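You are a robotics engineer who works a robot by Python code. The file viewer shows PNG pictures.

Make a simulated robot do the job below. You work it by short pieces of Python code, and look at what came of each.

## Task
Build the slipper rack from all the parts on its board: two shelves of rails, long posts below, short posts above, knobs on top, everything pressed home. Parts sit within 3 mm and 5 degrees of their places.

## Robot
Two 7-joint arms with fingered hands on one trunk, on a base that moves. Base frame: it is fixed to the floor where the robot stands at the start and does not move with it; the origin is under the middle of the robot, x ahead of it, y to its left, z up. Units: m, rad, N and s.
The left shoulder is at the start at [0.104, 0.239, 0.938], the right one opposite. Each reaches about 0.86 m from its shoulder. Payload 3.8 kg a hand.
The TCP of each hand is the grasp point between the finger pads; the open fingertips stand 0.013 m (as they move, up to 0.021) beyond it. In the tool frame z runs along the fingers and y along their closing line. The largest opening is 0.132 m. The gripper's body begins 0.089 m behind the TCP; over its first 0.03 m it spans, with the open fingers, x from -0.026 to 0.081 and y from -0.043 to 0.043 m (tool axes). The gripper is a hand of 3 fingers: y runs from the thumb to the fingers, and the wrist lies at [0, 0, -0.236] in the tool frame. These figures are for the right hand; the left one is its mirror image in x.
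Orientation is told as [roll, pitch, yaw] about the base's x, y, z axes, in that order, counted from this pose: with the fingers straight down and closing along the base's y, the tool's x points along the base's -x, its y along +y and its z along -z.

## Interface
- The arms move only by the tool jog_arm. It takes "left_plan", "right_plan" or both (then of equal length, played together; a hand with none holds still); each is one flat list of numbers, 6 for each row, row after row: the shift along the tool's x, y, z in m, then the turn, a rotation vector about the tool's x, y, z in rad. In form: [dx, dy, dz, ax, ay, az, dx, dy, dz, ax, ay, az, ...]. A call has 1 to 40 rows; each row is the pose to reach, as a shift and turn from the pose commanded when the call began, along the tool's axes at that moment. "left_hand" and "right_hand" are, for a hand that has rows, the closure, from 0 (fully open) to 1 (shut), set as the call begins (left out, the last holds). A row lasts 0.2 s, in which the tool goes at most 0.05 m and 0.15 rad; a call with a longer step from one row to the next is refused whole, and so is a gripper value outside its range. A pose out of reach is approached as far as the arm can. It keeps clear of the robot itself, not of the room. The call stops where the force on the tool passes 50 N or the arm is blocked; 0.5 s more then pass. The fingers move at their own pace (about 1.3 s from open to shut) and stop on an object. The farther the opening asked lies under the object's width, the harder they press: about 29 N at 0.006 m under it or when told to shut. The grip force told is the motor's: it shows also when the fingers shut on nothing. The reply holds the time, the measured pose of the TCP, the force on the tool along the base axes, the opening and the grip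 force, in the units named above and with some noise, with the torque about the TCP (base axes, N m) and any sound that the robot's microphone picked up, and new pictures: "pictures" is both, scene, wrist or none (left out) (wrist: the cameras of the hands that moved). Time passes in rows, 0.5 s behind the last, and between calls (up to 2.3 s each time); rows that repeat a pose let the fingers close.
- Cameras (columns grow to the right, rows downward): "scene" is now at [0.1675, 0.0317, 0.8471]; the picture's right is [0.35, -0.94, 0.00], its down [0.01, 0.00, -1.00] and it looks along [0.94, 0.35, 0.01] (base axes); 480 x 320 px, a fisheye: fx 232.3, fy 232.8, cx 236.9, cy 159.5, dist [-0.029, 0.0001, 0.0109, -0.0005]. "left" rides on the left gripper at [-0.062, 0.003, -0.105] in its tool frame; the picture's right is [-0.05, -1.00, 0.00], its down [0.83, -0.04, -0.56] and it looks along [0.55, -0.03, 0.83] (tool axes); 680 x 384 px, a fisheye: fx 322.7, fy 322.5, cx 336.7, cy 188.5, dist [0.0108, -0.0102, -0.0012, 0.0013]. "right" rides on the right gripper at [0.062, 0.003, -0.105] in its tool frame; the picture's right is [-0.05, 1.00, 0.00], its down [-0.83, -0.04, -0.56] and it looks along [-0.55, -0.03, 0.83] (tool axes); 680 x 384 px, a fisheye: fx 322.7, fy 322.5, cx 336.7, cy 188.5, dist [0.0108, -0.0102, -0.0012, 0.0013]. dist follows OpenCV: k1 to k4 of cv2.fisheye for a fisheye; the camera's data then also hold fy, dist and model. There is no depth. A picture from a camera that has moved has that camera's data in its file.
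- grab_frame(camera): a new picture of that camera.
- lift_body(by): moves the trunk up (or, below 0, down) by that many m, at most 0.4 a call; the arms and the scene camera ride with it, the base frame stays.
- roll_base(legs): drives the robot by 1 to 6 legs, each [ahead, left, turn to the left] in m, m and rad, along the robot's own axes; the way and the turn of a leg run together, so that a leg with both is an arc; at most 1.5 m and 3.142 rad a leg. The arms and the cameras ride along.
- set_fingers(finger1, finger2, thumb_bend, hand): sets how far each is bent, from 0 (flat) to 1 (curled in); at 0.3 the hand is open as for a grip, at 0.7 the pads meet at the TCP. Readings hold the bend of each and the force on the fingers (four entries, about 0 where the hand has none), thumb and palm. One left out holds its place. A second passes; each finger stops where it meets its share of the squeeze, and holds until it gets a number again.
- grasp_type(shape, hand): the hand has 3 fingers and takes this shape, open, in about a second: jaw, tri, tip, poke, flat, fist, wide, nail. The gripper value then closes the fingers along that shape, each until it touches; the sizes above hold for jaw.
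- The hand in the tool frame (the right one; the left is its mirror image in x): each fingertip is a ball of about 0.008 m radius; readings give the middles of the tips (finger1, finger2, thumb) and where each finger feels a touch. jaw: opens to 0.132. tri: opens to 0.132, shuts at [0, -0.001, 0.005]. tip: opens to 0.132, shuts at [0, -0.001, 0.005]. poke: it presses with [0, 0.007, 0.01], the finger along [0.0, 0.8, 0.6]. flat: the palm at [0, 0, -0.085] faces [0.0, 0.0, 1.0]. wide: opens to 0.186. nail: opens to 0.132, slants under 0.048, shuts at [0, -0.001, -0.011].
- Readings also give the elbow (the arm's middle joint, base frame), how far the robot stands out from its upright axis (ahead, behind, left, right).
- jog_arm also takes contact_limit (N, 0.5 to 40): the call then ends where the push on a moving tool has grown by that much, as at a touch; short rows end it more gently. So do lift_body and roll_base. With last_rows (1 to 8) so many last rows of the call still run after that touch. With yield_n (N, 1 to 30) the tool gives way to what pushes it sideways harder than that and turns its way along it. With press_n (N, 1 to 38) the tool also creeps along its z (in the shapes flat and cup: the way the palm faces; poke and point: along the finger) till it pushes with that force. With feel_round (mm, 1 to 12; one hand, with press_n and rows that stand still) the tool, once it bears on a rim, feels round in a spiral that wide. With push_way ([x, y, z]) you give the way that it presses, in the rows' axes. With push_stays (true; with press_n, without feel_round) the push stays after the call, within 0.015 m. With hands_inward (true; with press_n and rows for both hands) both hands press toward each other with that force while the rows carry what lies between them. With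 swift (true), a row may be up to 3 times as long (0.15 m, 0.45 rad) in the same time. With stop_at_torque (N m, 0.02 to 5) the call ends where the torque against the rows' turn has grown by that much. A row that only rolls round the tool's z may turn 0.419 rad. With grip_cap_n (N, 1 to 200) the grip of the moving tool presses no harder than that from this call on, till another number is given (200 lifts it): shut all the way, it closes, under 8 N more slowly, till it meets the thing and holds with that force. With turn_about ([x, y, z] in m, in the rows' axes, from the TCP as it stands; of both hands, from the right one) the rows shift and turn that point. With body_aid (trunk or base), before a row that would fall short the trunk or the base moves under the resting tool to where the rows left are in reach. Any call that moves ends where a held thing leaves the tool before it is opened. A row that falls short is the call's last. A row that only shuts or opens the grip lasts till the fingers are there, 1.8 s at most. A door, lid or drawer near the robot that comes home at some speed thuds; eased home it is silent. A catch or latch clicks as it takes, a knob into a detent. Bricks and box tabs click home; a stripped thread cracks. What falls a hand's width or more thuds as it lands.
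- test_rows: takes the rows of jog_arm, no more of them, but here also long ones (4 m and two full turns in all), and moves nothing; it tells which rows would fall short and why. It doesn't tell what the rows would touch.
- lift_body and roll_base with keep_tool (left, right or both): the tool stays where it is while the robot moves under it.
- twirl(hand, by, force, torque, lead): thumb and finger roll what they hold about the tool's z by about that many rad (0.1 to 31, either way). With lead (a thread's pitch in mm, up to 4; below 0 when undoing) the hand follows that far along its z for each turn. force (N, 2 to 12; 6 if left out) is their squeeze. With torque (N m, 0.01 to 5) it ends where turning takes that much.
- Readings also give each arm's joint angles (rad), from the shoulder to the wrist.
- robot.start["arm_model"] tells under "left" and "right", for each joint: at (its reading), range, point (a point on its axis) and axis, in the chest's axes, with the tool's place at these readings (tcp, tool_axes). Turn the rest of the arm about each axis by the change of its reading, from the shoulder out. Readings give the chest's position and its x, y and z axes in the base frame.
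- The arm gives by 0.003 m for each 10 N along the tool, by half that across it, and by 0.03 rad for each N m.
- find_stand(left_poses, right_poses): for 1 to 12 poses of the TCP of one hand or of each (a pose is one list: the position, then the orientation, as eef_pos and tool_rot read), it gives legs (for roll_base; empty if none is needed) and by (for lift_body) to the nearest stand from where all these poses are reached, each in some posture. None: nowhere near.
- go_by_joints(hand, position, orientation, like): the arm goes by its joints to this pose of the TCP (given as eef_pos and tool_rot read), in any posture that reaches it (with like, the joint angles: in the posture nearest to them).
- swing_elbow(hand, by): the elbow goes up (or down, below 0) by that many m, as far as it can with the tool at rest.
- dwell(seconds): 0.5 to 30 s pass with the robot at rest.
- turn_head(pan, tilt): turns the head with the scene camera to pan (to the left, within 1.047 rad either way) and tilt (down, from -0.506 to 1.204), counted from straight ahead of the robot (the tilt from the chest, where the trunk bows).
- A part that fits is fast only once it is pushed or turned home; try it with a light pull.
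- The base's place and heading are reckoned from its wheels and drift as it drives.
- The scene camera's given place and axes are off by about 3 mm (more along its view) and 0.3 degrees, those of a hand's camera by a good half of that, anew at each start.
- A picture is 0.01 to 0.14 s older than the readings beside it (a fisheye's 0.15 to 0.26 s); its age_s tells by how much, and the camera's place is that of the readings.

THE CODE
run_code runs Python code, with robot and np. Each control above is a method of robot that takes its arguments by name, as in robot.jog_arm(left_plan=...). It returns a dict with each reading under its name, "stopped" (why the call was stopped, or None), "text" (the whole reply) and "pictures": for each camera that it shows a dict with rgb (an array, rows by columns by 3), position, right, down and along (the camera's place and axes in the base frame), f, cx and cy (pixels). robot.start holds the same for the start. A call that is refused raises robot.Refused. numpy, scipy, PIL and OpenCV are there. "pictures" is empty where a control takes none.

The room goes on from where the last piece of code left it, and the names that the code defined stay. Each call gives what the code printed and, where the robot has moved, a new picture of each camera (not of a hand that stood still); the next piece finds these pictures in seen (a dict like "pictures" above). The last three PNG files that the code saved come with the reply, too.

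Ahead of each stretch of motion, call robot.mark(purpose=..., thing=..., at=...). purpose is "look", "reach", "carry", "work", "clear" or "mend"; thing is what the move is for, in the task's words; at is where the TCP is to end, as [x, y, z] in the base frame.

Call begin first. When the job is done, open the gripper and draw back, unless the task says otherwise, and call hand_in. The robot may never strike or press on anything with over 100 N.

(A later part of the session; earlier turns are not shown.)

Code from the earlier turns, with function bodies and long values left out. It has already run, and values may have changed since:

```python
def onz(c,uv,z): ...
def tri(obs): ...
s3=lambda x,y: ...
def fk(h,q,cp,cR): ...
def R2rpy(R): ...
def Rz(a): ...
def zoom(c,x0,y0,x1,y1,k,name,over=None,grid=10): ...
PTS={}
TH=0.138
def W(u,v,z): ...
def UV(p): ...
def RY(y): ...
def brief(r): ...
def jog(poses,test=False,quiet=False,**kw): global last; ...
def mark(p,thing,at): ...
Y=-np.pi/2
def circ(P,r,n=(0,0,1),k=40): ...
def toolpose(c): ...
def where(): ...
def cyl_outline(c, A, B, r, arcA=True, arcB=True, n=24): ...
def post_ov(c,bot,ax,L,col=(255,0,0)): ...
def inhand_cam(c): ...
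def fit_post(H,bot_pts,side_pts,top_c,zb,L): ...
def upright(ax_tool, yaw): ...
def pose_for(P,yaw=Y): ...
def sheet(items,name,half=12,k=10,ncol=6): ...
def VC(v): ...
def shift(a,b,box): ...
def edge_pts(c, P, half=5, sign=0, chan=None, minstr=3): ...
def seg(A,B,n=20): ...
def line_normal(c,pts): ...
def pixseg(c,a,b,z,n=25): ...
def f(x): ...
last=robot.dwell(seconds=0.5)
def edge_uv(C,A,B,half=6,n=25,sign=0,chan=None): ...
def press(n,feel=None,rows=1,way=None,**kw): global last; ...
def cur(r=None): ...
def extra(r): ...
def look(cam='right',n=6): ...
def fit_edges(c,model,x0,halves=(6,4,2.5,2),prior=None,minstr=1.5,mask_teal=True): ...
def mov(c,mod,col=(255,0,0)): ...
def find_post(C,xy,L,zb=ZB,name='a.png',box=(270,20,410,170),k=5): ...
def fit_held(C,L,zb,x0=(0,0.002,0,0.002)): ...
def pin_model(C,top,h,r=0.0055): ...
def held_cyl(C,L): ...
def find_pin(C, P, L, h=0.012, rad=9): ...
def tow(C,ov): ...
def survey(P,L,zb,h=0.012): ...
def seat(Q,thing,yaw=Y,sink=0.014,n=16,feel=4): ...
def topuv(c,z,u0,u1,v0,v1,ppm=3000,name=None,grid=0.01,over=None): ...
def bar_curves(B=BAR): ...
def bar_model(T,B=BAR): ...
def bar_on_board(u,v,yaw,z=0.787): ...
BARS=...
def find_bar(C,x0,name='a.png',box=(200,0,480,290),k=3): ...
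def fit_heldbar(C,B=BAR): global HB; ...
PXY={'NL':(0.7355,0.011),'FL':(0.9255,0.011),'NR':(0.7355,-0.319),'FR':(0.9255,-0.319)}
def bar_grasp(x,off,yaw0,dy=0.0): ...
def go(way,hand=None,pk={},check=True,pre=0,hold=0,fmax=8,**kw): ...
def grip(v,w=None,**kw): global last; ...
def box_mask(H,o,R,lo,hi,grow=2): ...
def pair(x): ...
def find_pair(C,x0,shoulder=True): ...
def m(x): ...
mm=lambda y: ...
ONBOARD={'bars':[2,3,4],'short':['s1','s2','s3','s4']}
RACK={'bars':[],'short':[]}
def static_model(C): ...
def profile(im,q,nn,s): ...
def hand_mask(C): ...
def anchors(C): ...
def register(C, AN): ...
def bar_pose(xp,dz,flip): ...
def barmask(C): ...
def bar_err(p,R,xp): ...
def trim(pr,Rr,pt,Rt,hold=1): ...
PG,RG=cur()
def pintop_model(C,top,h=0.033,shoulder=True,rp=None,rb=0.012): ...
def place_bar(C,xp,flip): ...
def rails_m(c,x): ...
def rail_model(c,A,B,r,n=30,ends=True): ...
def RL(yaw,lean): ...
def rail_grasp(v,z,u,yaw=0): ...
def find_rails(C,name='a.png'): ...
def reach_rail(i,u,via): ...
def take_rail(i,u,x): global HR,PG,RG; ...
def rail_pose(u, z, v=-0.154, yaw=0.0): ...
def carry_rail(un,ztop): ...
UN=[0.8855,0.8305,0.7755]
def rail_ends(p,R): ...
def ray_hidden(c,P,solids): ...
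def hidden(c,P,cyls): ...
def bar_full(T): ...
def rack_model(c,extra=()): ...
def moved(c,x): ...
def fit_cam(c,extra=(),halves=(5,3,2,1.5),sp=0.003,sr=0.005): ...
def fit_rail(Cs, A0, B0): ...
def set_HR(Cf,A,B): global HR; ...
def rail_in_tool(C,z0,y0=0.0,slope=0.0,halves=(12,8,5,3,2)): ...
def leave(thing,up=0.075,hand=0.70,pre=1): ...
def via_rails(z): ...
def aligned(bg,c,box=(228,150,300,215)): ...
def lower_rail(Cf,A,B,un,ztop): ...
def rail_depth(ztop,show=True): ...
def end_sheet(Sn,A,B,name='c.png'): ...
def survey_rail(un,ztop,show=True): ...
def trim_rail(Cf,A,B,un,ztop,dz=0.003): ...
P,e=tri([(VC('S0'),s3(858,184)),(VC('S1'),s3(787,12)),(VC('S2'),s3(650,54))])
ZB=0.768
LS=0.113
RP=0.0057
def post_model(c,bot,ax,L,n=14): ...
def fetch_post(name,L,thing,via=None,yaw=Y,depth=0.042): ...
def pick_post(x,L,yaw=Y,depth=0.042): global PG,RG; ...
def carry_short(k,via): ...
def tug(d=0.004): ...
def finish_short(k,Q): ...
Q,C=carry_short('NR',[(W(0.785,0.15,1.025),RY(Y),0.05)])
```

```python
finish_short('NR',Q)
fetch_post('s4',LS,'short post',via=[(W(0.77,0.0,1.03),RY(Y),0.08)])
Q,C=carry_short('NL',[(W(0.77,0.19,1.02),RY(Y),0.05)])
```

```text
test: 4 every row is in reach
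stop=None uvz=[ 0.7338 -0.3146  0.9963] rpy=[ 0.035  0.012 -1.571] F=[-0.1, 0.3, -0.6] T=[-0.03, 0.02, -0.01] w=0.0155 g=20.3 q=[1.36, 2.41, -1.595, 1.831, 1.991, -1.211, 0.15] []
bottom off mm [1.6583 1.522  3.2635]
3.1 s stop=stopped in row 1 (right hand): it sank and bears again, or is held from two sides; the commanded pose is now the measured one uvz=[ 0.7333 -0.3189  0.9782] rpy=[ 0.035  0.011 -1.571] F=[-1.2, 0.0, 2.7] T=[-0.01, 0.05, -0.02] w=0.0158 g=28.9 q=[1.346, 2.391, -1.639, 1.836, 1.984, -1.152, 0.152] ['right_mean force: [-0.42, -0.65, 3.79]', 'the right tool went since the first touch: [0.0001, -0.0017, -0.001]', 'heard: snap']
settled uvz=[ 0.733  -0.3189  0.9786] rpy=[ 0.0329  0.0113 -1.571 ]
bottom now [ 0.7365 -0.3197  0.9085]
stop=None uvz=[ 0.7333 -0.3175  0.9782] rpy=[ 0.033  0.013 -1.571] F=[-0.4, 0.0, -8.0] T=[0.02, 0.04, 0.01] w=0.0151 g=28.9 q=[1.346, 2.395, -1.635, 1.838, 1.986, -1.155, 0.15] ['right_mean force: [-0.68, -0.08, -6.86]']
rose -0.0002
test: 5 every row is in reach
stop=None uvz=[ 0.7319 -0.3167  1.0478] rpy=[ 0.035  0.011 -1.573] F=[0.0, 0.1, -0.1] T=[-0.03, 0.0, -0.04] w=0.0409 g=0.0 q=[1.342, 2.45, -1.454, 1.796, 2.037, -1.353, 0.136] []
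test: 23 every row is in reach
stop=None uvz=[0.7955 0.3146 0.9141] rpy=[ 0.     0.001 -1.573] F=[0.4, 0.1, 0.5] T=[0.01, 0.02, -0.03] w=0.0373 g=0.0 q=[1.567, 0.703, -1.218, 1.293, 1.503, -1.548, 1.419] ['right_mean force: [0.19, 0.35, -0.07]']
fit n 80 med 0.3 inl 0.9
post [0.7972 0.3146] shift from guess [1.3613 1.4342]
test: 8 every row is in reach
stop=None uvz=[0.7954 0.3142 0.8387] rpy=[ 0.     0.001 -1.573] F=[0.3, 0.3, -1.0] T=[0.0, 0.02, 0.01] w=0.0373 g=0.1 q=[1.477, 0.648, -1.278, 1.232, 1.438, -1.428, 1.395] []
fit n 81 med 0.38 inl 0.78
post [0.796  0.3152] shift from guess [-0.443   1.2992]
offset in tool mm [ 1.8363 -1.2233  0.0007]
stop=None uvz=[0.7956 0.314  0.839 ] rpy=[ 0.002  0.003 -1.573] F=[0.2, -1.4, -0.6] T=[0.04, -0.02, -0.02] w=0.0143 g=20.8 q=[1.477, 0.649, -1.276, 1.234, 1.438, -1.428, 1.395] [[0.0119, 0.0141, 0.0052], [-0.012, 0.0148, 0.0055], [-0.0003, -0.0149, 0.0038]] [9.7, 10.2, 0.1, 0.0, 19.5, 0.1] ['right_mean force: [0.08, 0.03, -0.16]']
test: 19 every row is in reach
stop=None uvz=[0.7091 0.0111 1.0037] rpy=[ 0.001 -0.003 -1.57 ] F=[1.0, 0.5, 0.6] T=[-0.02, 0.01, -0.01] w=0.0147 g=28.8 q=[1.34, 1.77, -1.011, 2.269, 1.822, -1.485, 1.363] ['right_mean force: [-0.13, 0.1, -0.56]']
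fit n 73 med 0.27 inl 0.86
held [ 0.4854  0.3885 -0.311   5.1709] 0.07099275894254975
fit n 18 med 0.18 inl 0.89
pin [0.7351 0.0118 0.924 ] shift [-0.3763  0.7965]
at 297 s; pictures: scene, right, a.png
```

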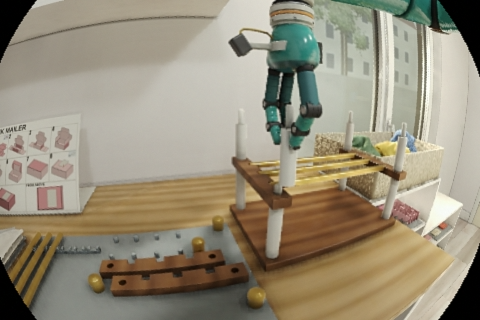

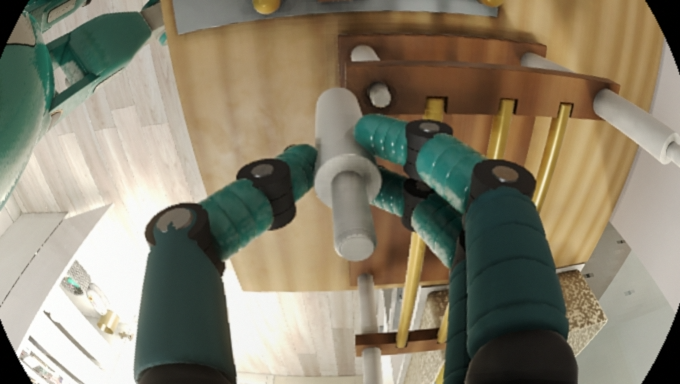

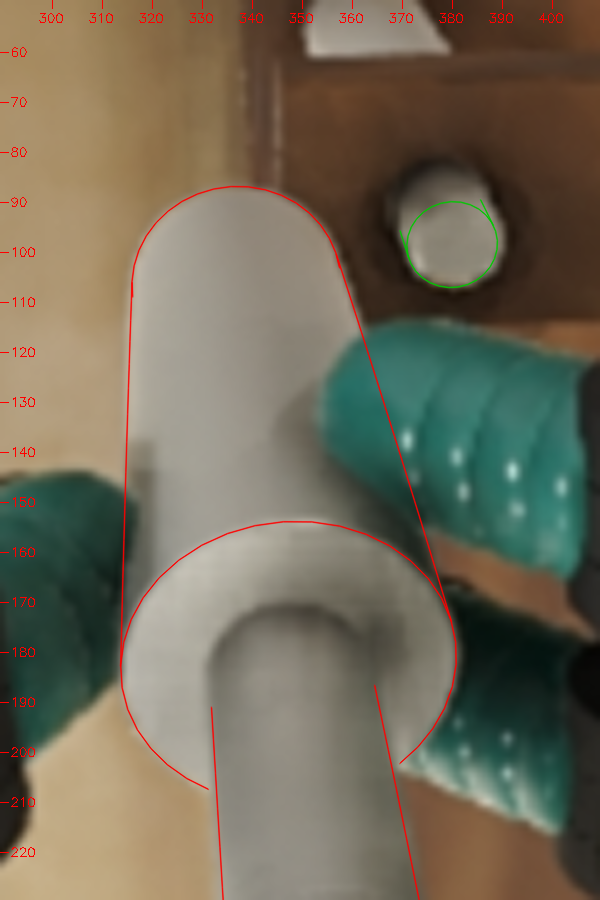

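```python
finish_short('NL',Q)
hov=W(0.7098-0.004,0.1838,0.825)
mark('reach','side bar',hov-[0,0,0.04])
go([(W(0.72,0.11,1.02),RY(Y),0.05),(hov+W(0,-0.005,0.04),RY(Y),0.03),(hov,RY(Y))],hand=0.66,hold=2,pk=dict(acc=0.012,vend=0.007))
C=look(); x3=find_bar(C,BARS[3],None); x4=find_bar(C,BARS[4],None)
zoom(C,200,0,520,320,2.8,'a.png',mov(C,bar_model(bar_on_board(*x3)))+mov(C,bar_model(bar_on_board(*x4))))
print(last['right_fingertips'])
```

```text
test: 4 every row is in reach
stop=None uvz=[0.7336 0.0128 0.9967] rpy=[ 0.045 -0.007 -1.574] F=[-0.6, 0.7, -0.7] T=[0.03, 0.0, -0.02] w=0.0147 g=29.1 q=[1.33, 1.737, -1.018, 2.222, 1.754, -1.482, 1.349] []
bottom off mm [1.4586 0.7305 2.8199]
2.8 s stop=stopped in row 1 (right hand): it sank and bears again, or is held from two sides; the commanded pose is now the measured one uvz=[0.7331 0.012  0.9775] rpy=[ 0.051 -0.007 -1.571] F=[-1.3, -1.9, 1.5] T=[-0.04, 0.04, 0.06] w=0.0146 g=29.1 q=[1.286, 1.731, -1.035, 2.234, 1.705, -1.436, 1.356] ['right_mean force: [-0.14, -0.78, 2.66]', 'the right tool went since the first touch: [0.0004, -0.0009, -0.0007]', 'heard: snap']
settled uvz=[0.7331 0.0108 0.979 ] rpy=[ 0.049  -0.0069 -1.571 ]
bottom now [0.7369 0.0108 0.9081]
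stop=None uvz=[0.7348 0.012  0.9794] rpy=[ 0.051 -0.007 -1.571] F=[0.7, -0.5, -9.2] T=[-0.02, 0.08, -0.04] w=0.0139 g=28.8 q=[1.288, 1.73, -1.033, 2.231, 1.707, -1.44, 1.356] ['right_mean force: [-0.48, -0.43, -7.82]']
rose 0.0007
test: 5 every row is in reach
stop=None uvz=[0.7338 0.0113 1.0487] rpy=[ 0.049 -0.006 -1.576] F=[0.2, 0.0, 0.4] T=[0.03, 0.02, -0.02] w=0.039 g=0.1 q=[1.4, 1.751, -0.932, 2.176, 1.854, -1.606, 1.326] []
test: 14 every row is in reach
stop=None uvz=[0.7062 0.1856 0.8249] rpy=[ 0.003 -0.001 -1.572] F=[0.3, 0.4, -0.2] T=[0.01, -0.03, 0.0] w=0.045 g=0.0 q=[1.255, 1.025, -1.237, 1.948, 1.321, -1.415, 1.705] ['right_mean force: [-0.31, 0.2, -0.18]']
fit n 106 med 0.33 inl 0.88
bar [ 0.7128  0.1835 -1.5799  0.7863] [ 0.003  -0.0003 -0.0131]
fit n 69 med 0.36 inl 0.78
bar [ 0.7576  0.2127 -1.5702  0.787 ] [ 0.0006  0.0004 -0.0014]
[[0.0121, 0.0299, 0.0051], [-0.0111, 0.0297, 0.0048], [0.0011, -0.0309, 0.0046]]
at 308 s; pictures: scene, right, a.png
```

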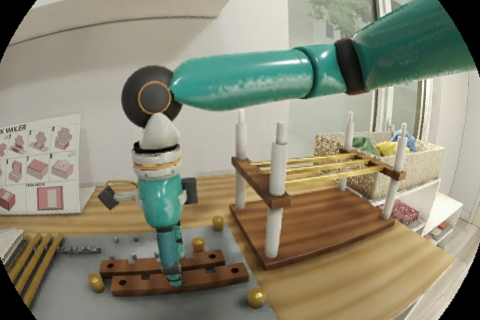

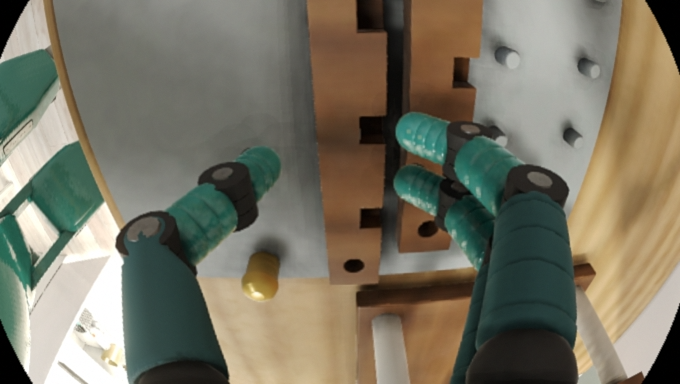

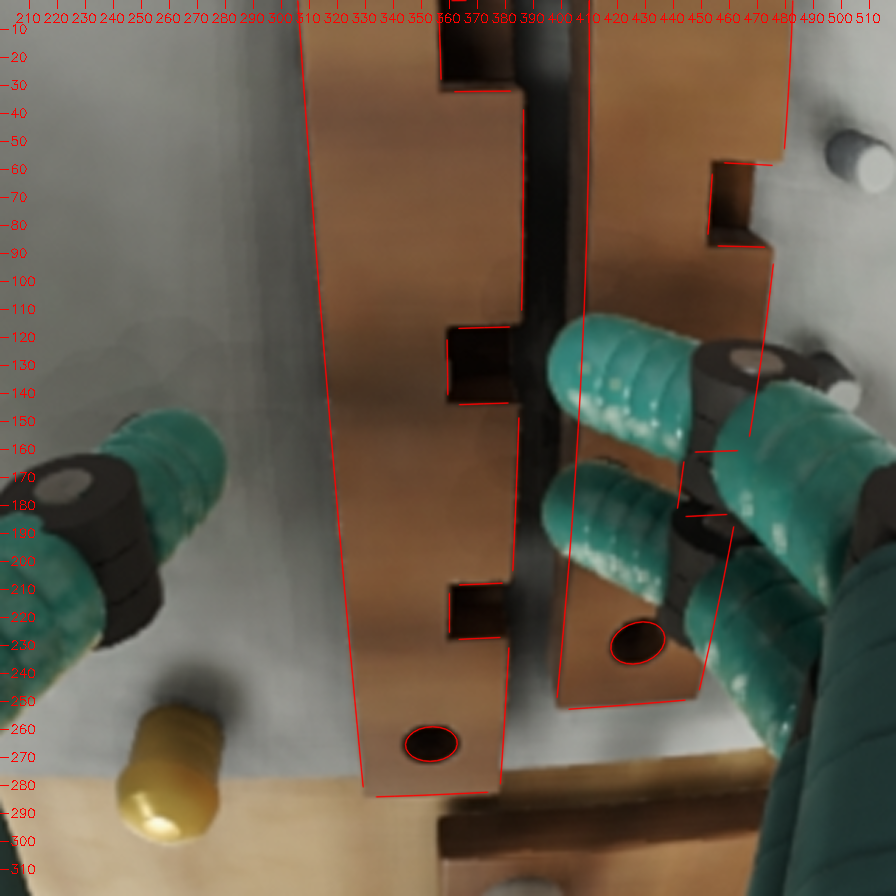

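```python
ug=(x3[0]+x4[0])/2; g0=W(ug-0.0298,x3[1],0.7995); Rg=RY(Y-0.004)
mark('work','side bar',g0+W(-0.016,0,-0.002))
go([(g0,Rg)],pk=dict(vl=0.015,acc=0.007))
p,R=cur()
jog([(p,R)]*2+[(p+W(-d,0,0),R) for d in(0.003,0.007,0.011,0.0145,0.016)],press_n=2.5)
C=look(); y3=find_bar(C,x3-[0.014,0,0,0],None); y4=find_bar(C,x4,None)
zoom(C,200,0,520,320,2.8,'a.png',mov(C,bar_model(bar_on_board(*y3)))+mov(C,bar_model(bar_on_board(*y4))))
```

```text
test: 4 every row is in reach
stop=None uvz=[0.706  0.1851 0.7987] rpy=[ 0.003 -0.001 -1.572] F=[1.1, 0.7, -0.8] T=[0.0, -0.02, 0.0] w=0.045 g=0.1 q=[1.215, 1.0, -1.258, 1.916, 1.274, -1.379, 1.695] []
stop=None uvz=[0.6892 0.1838 0.7936] rpy=[ 0.003 -0.001 -1.572] F=[0.3, 0.3, 0.2] T=[0.02, -0.01, -0.02] w=0.0458 g=0.0 q=[1.201, 0.991, -1.267, 1.96, 1.244, -1.384, 1.745] []
fit n 102 med 0.34 inl 0.91
bar [ 0.697   0.1826 -1.5587  0.7858] [-0.0019 -0.0009  0.0212]
fit n 53 med 0.25 inl 0.79
bar [ 0.7565  0.2126 -1.5702  0.7868] [-0.0011 -0.0001 -0.0001]
at 311 s; pictures: scene, right, a.png
```

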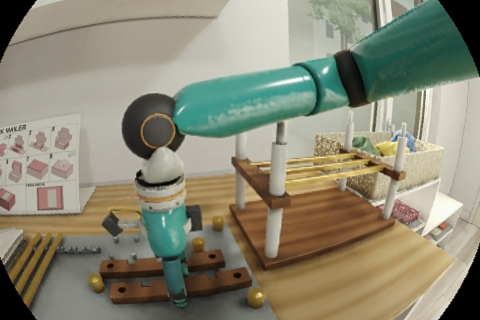

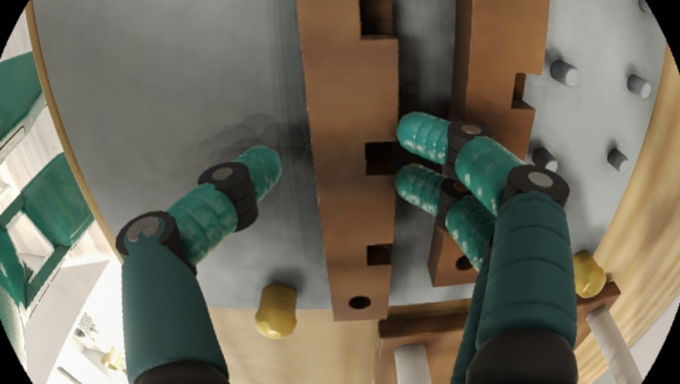

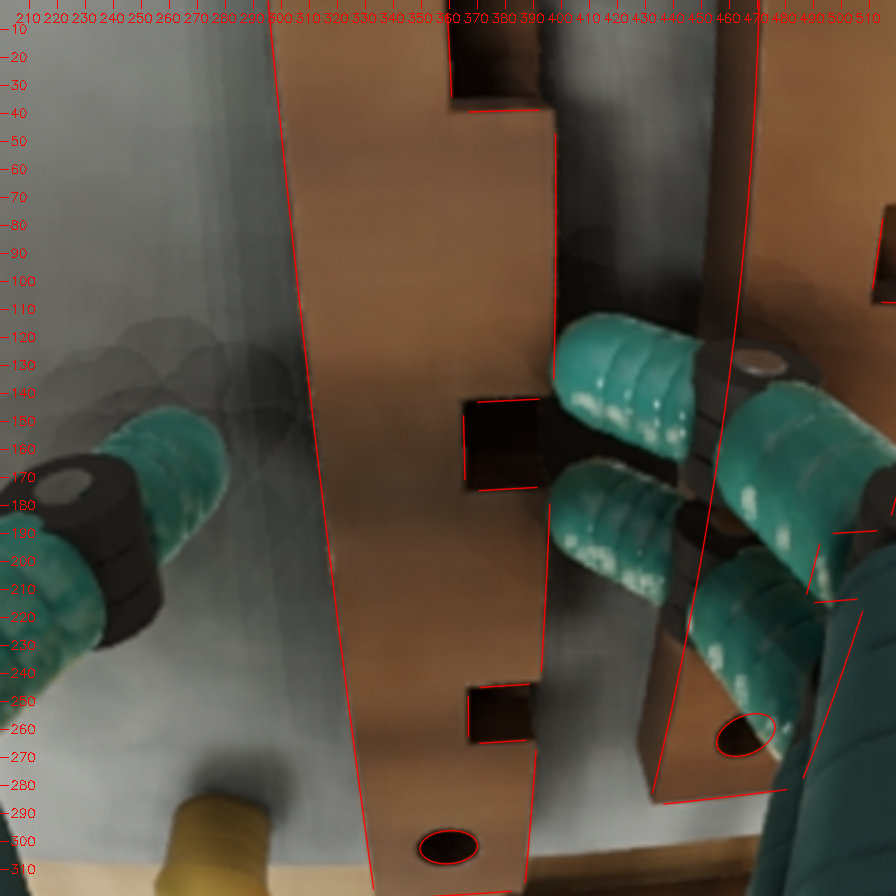

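```python
g,Rg=bar_grasp(y3,0.0,Y,dy=-0.0025); print(UV(g),R2rpy(Rg)[2]-TH); p,R=cur()
mark('reach','side bar',g)
go([(np.r_[g[:2],p[2]+0.001],Rg,0.002),(g,Rg)],pk=dict(vl=0.008,acc=0.005))
grip(1.0,(0.026,0.04)); PG,RG=cur(); ONBOARD['bars'].remove(3)
To=bar_on_board(*y3); HB=(RG.T@(To[0]-PG),RG.T@To[1]); HB[0][1]=0.001; print(HB[0])
ZT2=1.0215
hov=W(0.8305-0.048,-0.319+0.036,ZT2+0.010+0.018-0.003)
mark('carry','side bar',W(0.8305,-0.319,1.004))
go([(PG+W(0,0,0.20),RG,0.05),(W(0.715,0.15,1.068),RY(Y+0.1),0.05),(W(0.765,-0.08,1.07),RY(-0.45),0.08),(hov+W(-0.003,0.035,0.012),RY(-0.03),0.03),(hov,RY(0))],pre=1,hold=2,pk=dict(acc=0.01,vend=0.007))
C=look(); ov=tow(C,fit_heldbar(C)); barmask(C)
xp=find_pair(C,np.array([0.8305,-0.319,0,ZT2])); zoom(C,200,0,480,384,2.2,'b.png',ov)
```

```text
[0.695  0.1826 0.7834] -1.5587248113694963
test: 4 every row is in reach
stop=None uvz=[0.6954 0.1848 0.7851] rpy=[ 0.003 -0.001 -1.565] F=[-0.1, -0.4, 1.1] T=[0.0, -0.12, 0.03] w=0.0449 g=0.1 q=[1.189, 0.983, -1.274, 1.925, 1.232, -1.367, 1.714] []
stop=None uvz=[0.6955 0.1833 0.7827] rpy=[ 0.001 -0.001 -1.565] F=[0.7, 0.4, -0.1] T=[0.0, -0.02, -0.01] w=0.0304 g=29.3 q=[1.187, 0.981, -1.274, 1.923, 1.232, -1.365, 1.712] [[0.0123, 0.0228, 0.0044], [-0.012, 0.023, 0.0046], [0.0001, -0.0223, 0.003]] [13.3, 14.3, 0.0, 0.0, 27.6, 0.1] ['right_mean force: [0.01, -0.3, 0.26]']
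[-0.0009  0.001  -0.0024]
test: 28 every row is in reach
stop=None uvz=[ 0.7831 -0.2827  1.0443] rpy=[0.004 0.002 0.004] F=[0.3, -0.9, -0.8] T=[0.02, -0.01, 0.03] w=0.03 g=29.0 q=[1.178, 2.262, -1.271, 1.672, 2.059, -1.384, -1.358] ['right_mean force: [0.41, 0.1, -1.11]']
fit n 85 med 0.27 inl 0.88
held bar [-0.0001  0.001  -0.0022] change [  0.7513  -0.0204   0.2574   8.0524 -15.2552   8.5765]
fit n 105 med 0.25 inl 0.9
pair [ 0.8301 -0.3189  0.0006  1.0215] [-0.4084  0.0592  0.5811  0.0293]
at 320 s; pictures: scene, right, a.png, b.png
```

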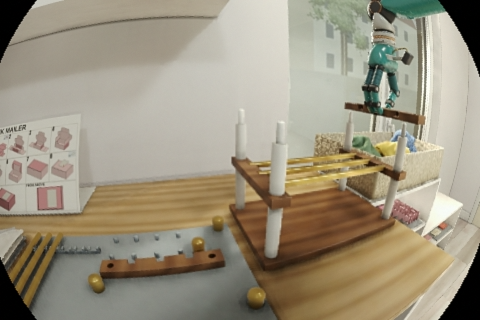

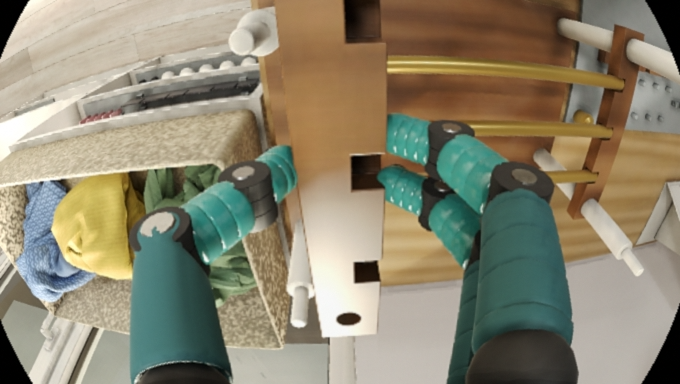

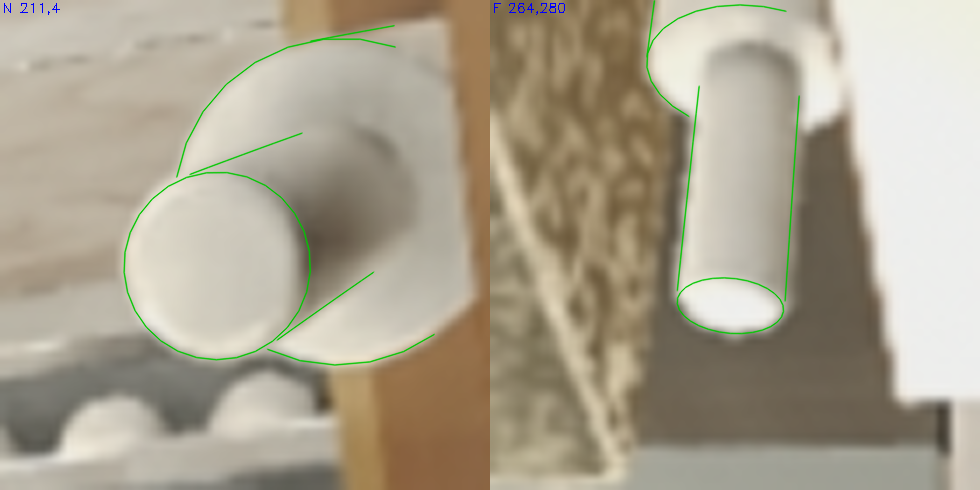

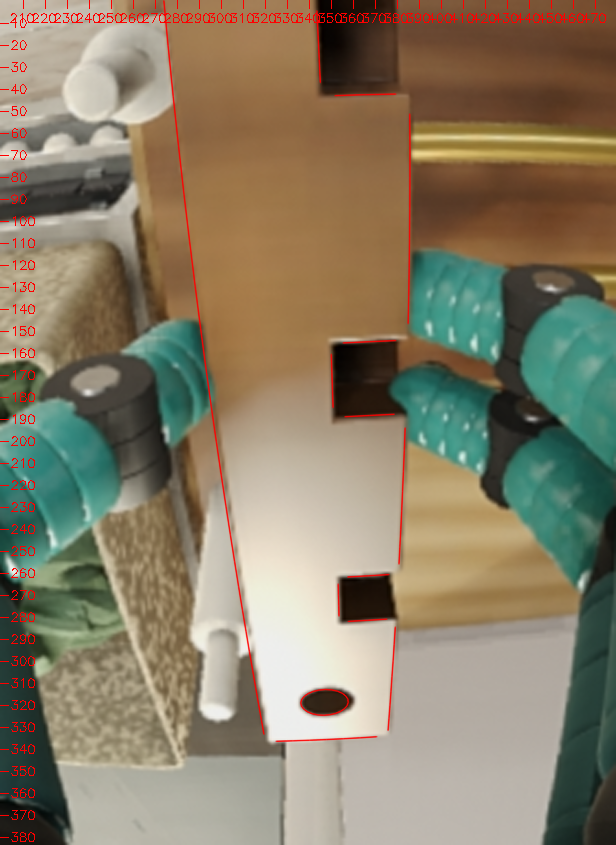

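```python
_sm=static_model
def static_model(C):
    cv_,cy=_sm(C)
    for u,z in RACK['rails']:
        A,B=W(u,-0.300,z),W(u,-0.008,z); cv_+=[(q,0,None) for q in cyl_outline(C,A,B,0.007,n=40)]; cy.append((A,B,0.007))
    return cv_,cy
AN,e=place_bar(C,xp,False)
assert e[:,2].max()<-29
r=press(16,None,rows=6)
C2=barmask(look()); fit_heldbar(C2); pr,Rr=register(C2,AN); e=bar_err(pr,Rr,xp)
```

```text
test: 8 every row is in reach
stop=None uvz=[ 0.8294 -0.3218  1.042 ] rpy=[0.009 0.011 0.005] F=[-0.8, 0.3, -0.8] T=[0.03, -0.03, 0.0] w=0.03 g=29.3 q=[1.162, 2.108, -1.262, 1.358, 2.046, -1.461, -1.51] []
register n 226 med 0.15 tool shift [ 2.0983  0.1631 -0.1487] rot [-1.3554  2.2632 10.8974]
holes vs pins mm: near [ 2.  -2.3  4.6] far [ 2. -0.  5.]
stop=None uvz=[ 0.8275 -0.3191  1.04  ] rpy=[ 0.009  0.017 -0.011] F=[0.0, 0.6, -0.3] T=[0.01, 0.02, 0.03] w=0.03 g=29.3 q=[1.159, 2.11, -1.265, 1.367, 2.051, -1.461, -1.491] []
register n 227 med 0.13 tool shift [ 2.3297 -0.0564 -0.7972] rot [-2.3376 -2.7777 15.1869]
holes vs pins mm: near [-0.8  0.8  2. ] far [-0.8  1.   2. ]
stop=None uvz=[ 0.8286 -0.3205  1.0393] rpy=[ 0.011  0.02  -0.01 ] F=[-0.7, 0.1, -0.7] T=[-0.01, 0.01, 0.0] w=0.03 g=29.0 q=[1.159, 2.105, -1.265, 1.353, 2.051, -1.464, -1.499] []
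register n 219 med 0.14 tool shift [0.8693 0.8065 0.0919] rot [-1.5226  1.9935 10.5407]
holes vs pins mm: near [ 0.2 -0.1  3. ] far [ 0.2 -0.8  1.7]
test: 9 every row is in reach
stop=None uvz=[ 0.828  -0.3196  1.0051] rpy=[ 0.009  0.018 -0.011] F=[0.5, 1.1, 3.1] T=[0.02, 0.0, 0.02] w=0.0305 g=28.9 q=[1.124, 2.089, -1.333, 1.389, 2.075, -1.351, -1.499] []
register n 193 med 0.15 tool shift [ 0.6592  0.3344 -1.3867] rot [1.342  2.2073 7.5032]
holes vs pins mm: near [ -0.8   1.1 -33.3] far [ -0.8  -0.1 -34.4]
1.4 s stop=None uvz=[ 0.8284 -0.3189  1.002 ] rpy=[ 0.009  0.012 -0.012] F=[0.9, 0.3, 14.1] T=[0.01, 0.0, 0.01] w=0.0305 g=28.9 q=[1.121, 2.089, -1.335, 1.391, 2.075, -1.34, -1.497] ['right_mean force: [1.02, 0.32, 12.3]']
settled uvz=[ 0.8286 -0.3193  1.0029] rpy=[ 0.0073  0.0115 -0.0111]
fit n 82 med 0.44 inl 0.76
held bar [ 0.      0.0003 -0.0031] change [   0.1624   -0.6338   -0.9498 -106.7299    0.2567   -4.1921]
register n 195 med 0.15 tool shift [ 0.7877 -0.0964 -0.1546] rot [0.2273 3.2188 7.8916]
holes vs pins mm: near [ -0.7   2.2 -33.5] far [ -0.7   1.3 -33.7]
at 326 s; pictures: scene, right
```

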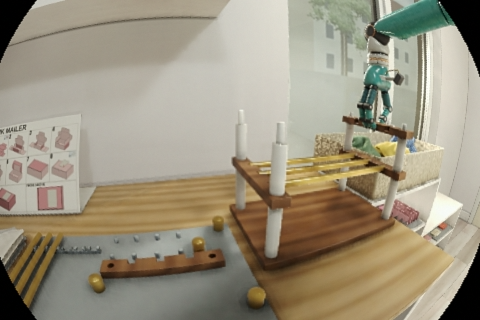

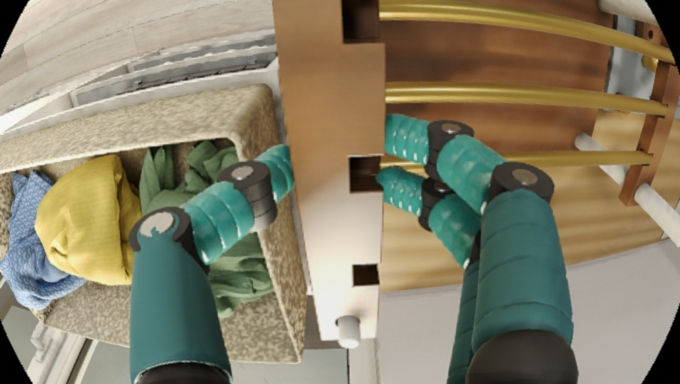

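```python
ZB2=1.0215-0.033+0.018
RACK['bars'].append((W(0.8305,-0.319,ZB2),Rz(TH)))
leave('side bar',up=0.052,hand=0.62)
hov=W(0.757,0.2125-0.016,0.825)
mark('reach','side bar',hov-[0,0,0.04])
go([(W(0.78,-0.05,1.07),RY(0.6),0.08),(W(0.76,0.17,1.05),RY(1.35),0.06),(hov+W(0,0,0.06),RY(-Y),0.03),(hov,RY(-Y))],hand=0.64,hold=2,pk=dict(acc=0.012,vend=0.007))
C=look(); x=find_bar(C,BARS[4],k=2.5); g,Rg=bar_grasp(x,0.016,-Y); print(UV(g),R2rpy(Rg)[2]-TH)
Sx=look('scene'); zoom(Sx,325,95,430,200,8,'b.png',grid=0)
```

```text
test: 5 every row is in reach
stop=None uvz=[ 0.8278 -0.3198  1.0484] rpy=[ 0.009  0.01  -0.012] F=[-0.4, -0.3, 0.6] T=[0.01, 0.02, 0.03] w=0.0501 g=0.1 q=[1.148, 2.115, -1.239, 1.36, 2.051, -1.473, -1.492] []
test: 24 every row is in reach
stop=None uvz=[0.7561 0.1978 0.8252] rpy=[ 0.    -0.003  1.568] F=[-0.6, 0.2, 0.5] T=[-0.01, 0.0, 0.03] w=0.0477 g=0.0 q=[1.246, 0.977, -1.166, 1.747, 1.344, -1.442, -1.609] ['right_mean force: [0.24, -0.22, -0.21]']
fit n 113 med 0.35 inl 0.88
bar [ 0.7579  0.2113 -1.5672  0.7854] [ 0.0009 -0.001   0.0016]
[0.7574 0.1953 0.7832] 1.5743547239197335
at 334 s; pictures: scene, right, a.png, b.png
```

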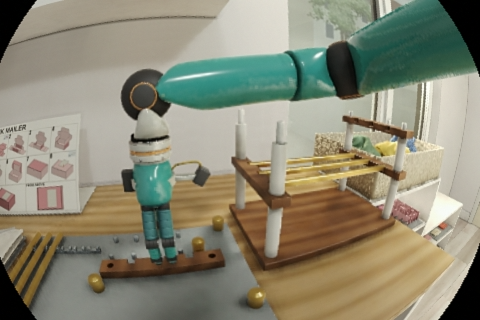

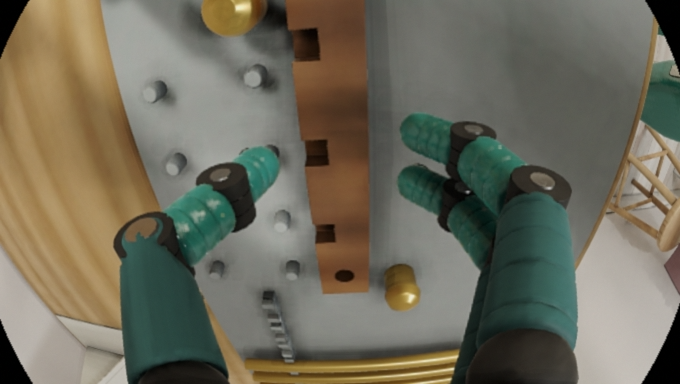

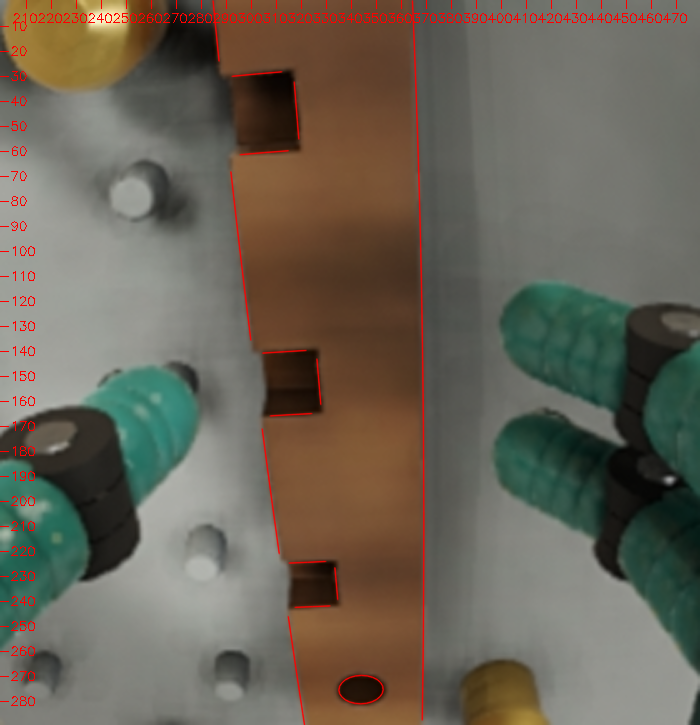

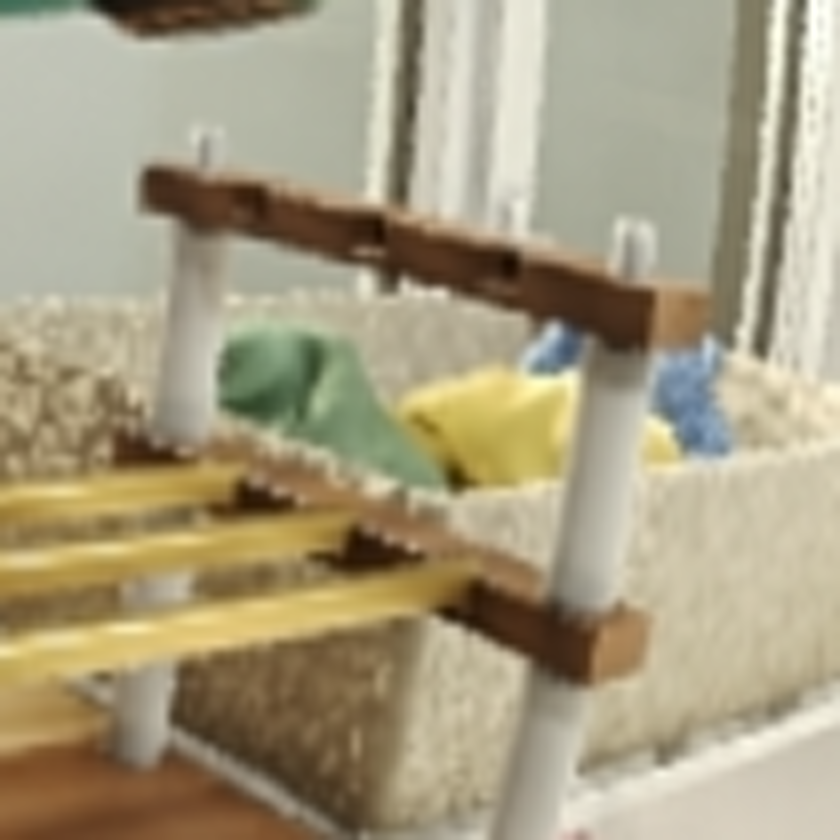

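```python
go([(g+[0,0,0.02],Rg,0.01),(g,Rg)],pk=dict(vl=0.02,acc=0.008))
grip(1.0,(0.026,0.04)); PG,RG=cur(); ONBOARD['bars'].remove(4)
To=bar_on_board(*x); HB=(RG.T@(To[0]-PG),RG.T@To[1]); HB[0][1]=0.001; print(HB[0])
hov=W(0.8305-0.016-0.032,0.011+0.036,ZT2+0.010+0.018-0.003)
mark('carry','side bar',W(0.8145,0.011,1.004))
go([(PG+W(0,0,0.09),RG,0.05),(W(0.77,0.17,1.03),RY(0.55),0.06),(hov+W(0,0.04,0.012),RY(0.05),0.03),(hov,RY(0))],pre=1,hold=2,pk=dict(acc=0.01,vend=0.007))
C=look(); ov=tow(C,fit_heldbar(C)); barmask(C)
xp=find_pair(C,np.array([0.8305,0.011,0,ZT2])); zoom(C,200,0,480,384,2.2,'b.png',ov); print(UV((C['R']@HB[1])[:,1]),UV((C['R']@HB[1])[:,2]))
```

```text
test: 5 every row is in reach
stop=None uvz=[0.7568 0.1958 0.7856] rpy=[ 0.005 -0.008  1.574] F=[0.2, 0.9, 0.3] T=[-0.03, -0.01, 0.0] w=0.0477 g=0.0 q=[1.189, 0.942, -1.194, 1.691, 1.292, -1.375, -1.646] ['the right forearm leant on something, up to 11 N']
stop=None uvz=[0.757  0.196  0.7856] rpy=[ 0.005 -0.008  1.574] F=[0.2, -0.5, -0.2] T=[-0.04, -0.03, -0.02] w=0.0308 g=29.0 q=[1.189, 0.944, -1.192, 1.691, 1.292, -1.375, -1.644] [[0.0121, 0.0217, 0.0051], [-0.0122, 0.0221, 0.0052], [0.0, -0.0237, 0.0028]] [9.4, 8.4, 0.0, 0.0, 17.9, 0.0] ['right_mean force: [-0.13, 0.07, 0.05]', 'the right forearm leant on something, up to 16 N']
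[-0.015  0.001  0.001]
test: 23 every row is in reach
stop=None uvz=[0.7832 0.0478 1.0446] rpy=[-0.007  0.006  0.002] F=[0.3, 0.6, -1.6] T=[0.0, 0.02, -0.01] w=0.0308 g=29.3 q=[1.391, 1.525, -0.904, 1.916, 1.791, -1.719, -0.305] ['right_mean force: [-0.08, -0.14, -0.82]', 'the right forearm leant on something, up to 16 N']
fit n 105 med 0.32 inl 0.92
held bar [-0.0161  0.0006  0.0004] change [-1.0946 -0.4442 -0.5555 16.912   2.6622 -0.6888]
fit n 116 med 0.35 inl 0.85
pair [ 0.8316  0.0116 -0.0067  1.0226] [ 1.0646  0.5846 -6.652   1.0922]
[ 0.0023 -0.9996  0.0272] [0.0175 0.0272 0.9995]
at 342 s; pictures: scene, right, a.png, b.png
```

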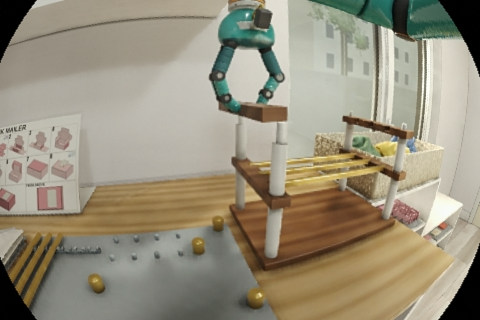

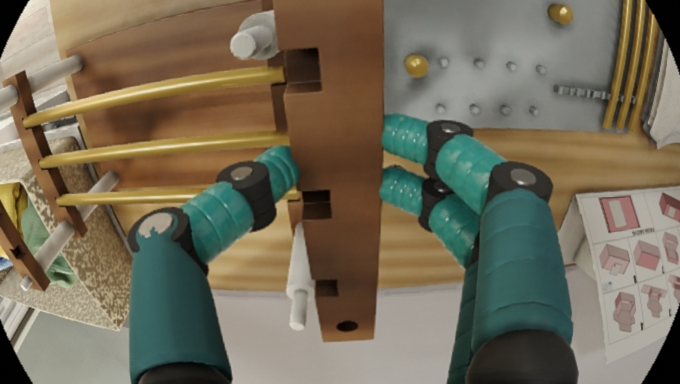

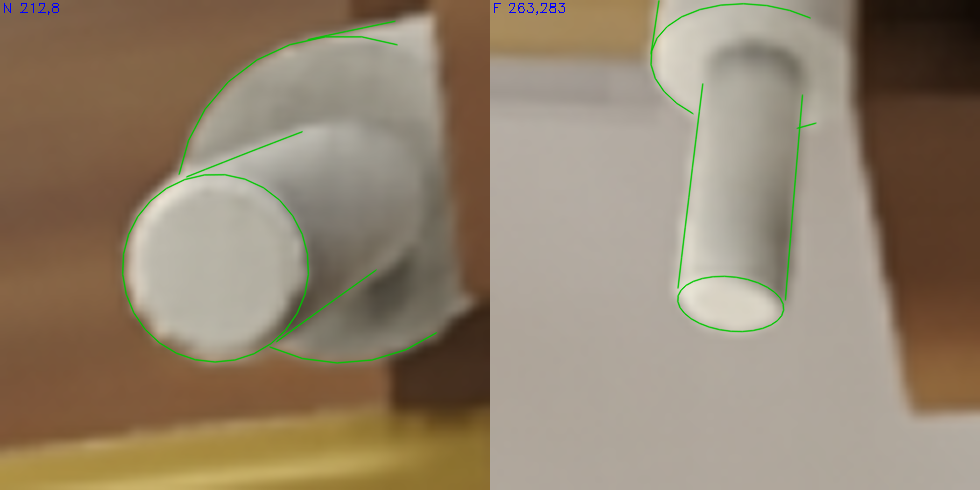

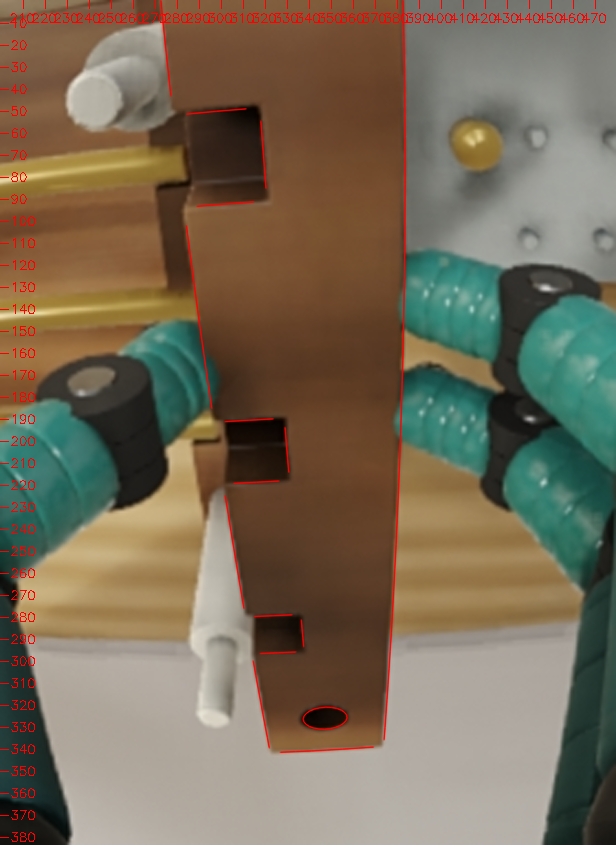

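```python
def arm_pts(q,r=None):
    r=r or last; cp=np.array(r['chest position']); cR=np.array(r['chest axes']).T; return fk('right',q,cp,cR)[2]
def segdist(P,A,B): t=np.clip((P-A)@(B-A)/((B-A)@(B-A)),0,1); return np.linalg.norm(P-A-t*(B-A)),t
for nm,q in {'bar4 grasp':[1.189,0.944,-1.192,1.691,1.292,-1.375,-1.644],'bar4 hover':[1.246,0.977,-1.166,1.747,1.344,-1.442,-1.609],'bar3 grasp':[1.187,0.981,-1.274,1.923,1.232,-1.365,1.712]}.items():
    P=arm_pts(q); print(nm,'elbow',UV(P[3]),'j5',UV(P[4]),'wrist',UV(P[5]),'to NL top',segdist(W(0.7355,0.011,1.021),P[4],P[5]),segdist(W(0.7355,0.011,1.021),P[3],P[4]))
Cm=dict(C); bm=C['mask']; ex=[('box',C['p']+C['R']@HB[0],C['R']@HB[1],(-.116,-.019,-.02),(.116,.019,.002))]
Cf=fit_cam(C,ex); Cf['mask']=bm
for k in('NL','FL'):
    y=fit_edges(Cf,lambda y:pintop_model(Cf,W(y[0],y[1],1.0215)),PXY[k],halves=(4,2.5,1.5)); print(k,(y-PXY[k])*1000)
```

```text
bar4 grasp elbow [ 0.7111 -0.095   1.0869] j5 [ 0.7458 -0.0051  1.0609] wrist [0.7594 0.1933 1.0233] to NL top (np.float64(0.03812177971974946), np.float64(0.11122143882387546)) (np.float64(0.04426996311572819), np.float64(1.0))
bar4 hover elbow [ 0.7161 -0.096   1.107 ] j5 [ 0.7486 -0.0036  1.0884] wrist [0.7567 0.197  1.063 ] to NL top (np.float64(0.06652068668773535), np.float64(0.11050027244494208)) (np.float64(0.07017842716986511), np.float64(1.0))
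bar3 grasp elbow [ 0.7103 -0.1059  1.0905] j5 [ 0.7244 -0.0115  1.0613] wrist [0.6952 0.1844 1.0198] to NL top (np.float64(0.0380231966361849), np.float64(0.1407758155901533)) (np.float64(0.04751100234951943), np.float64(1.0))
fit n 407 med 0.3 inl 0.88
cam shift [-0.525  -1.629  -0.5531] [-0.6829  3.6427  7.2205]
fit n 54 med 0.36 inl 0.87
NL [ 0.2361 -0.6226]
fit n 62 med 0.35 inl 0.89
FL [ 0.0833 -0.2812]
at 342 s; pictures: none, as the robot has not moved
```

```python
AN,e=place_bar(C,xp,True)
assert e[:,2].max()<-29
r=press(16,None,rows=6)
C2=barmask(look()); fit_heldbar(C2); pr,Rr=register(C2,AN); e=bar_err(pr,Rr,xp)
Sx=look('scene'); zoom(Sx,215,70,325,190,7,'b.png',grid=0); print(UV(last['right_elbow']))
```

```text
test: 8 every row is in reach
stop=None uvz=[0.8132 0.0093 1.0454] rpy=[ 0.018 -0.017 -0.003] F=[0.4, -0.9, -1.2] T=[-0.02, -0.02, 0.0] w=0.0308 g=29.2 q=[1.33, 1.614, -0.887, 1.843, 1.784, -1.672, -0.459] []
register n 370 med 0.14 tool shift [-0.7013  1.536   0.3215] rot [ 0.0775  0.9838 -0.6088]
holes vs pins mm: near [-2.2 -0.3  5. ] far [-2.2 -0.1  5.9]
stop=None uvz=[0.8163 0.0102 1.0416] rpy=[ 0.026 -0.011 -0.011] F=[0.3, -0.5, -1.0] T=[-0.01, -0.01, -0.01] w=0.0307 g=29.0 q=[1.323, 1.611, -0.888, 1.833, 1.784, -1.663, -0.464] []
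register n 369 med 0.14 tool shift [-0.8984 -0.0672  0.9963] rot [-0.8614 -0.0394 -0.0351]
holes vs pins mm: near [ 0.4 -0.2  1.8] far [ 0.4 -1.3  1.8]
stop=None uvz=[0.8156 0.0104 1.0417] rpy=[ 0.025 -0.01  -0.004] F=[0.7, 0.2, -0.4] T=[-0.03, 0.01, -0.03] w=0.0307 g=29.4 q=[1.325, 1.607, -0.888, 1.833, 1.784, -1.665, -0.469] []
register n 363 med 0.15 tool shift [0.7037 0.3031 0.5479] rot [-0.5331 -0.6967 -7.6816]
holes vs pins mm: near [1.2 0.  1.8] far [ 1.2 -1.   1.7]
test: 9 every row is in reach
stop=None uvz=[0.8169 0.0107 1.0067] rpy=[ 0.025 -0.01  -0.004] F=[-0.9, -0.4, -1.0] T=[0.01, 0.0, -0.02] w=0.0307 g=29.3 q=[1.253, 1.602, -0.909, 1.855, 1.744, -1.583, -0.469] []
register n 324 med 0.17 tool shift [-1.0324  0.5377  1.8563] rot [-0.0262  0.6738  0.4472]
holes vs pins mm: near [  1.2  -0.6 -32. ] far [  1.2   0.  -32.2]
1.4 s stop=None uvz=[0.8171 0.0116 1.0059] rpy=[ 0.025 -0.017 -0.004] F=[-1.1, -1.3, 14.7] T=[-0.02, 0.04, -0.03] w=0.0313 g=28.8 q=[1.248, 1.6, -0.908, 1.859, 1.735, -1.574, -0.466] ['right_mean force: [-0.96, -0.92, 13.45]']
settled uvz=[0.8175 0.011  1.0061] rpy=[ 0.0237 -0.0175 -0.0034]
fit n 98 med 0.26 inl 0.88
held bar [-0.016   0.0003 -0.0005] change [ 0.1364 -0.2724 -0.9004 24.9189 -3.2249  0.2595]
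register n 322 med 0.17 tool shift [-0.5548 -0.0018 -0.2275] rot [ 0.3199  1.2189 -0.391 ]
holes vs pins mm: near [  1.5  -0.9 -34.8] far [  1.5  -0.6 -33.1]
[ 0.652  -0.246   1.2266]
at 348 s; pictures: scene, right, b.png
```

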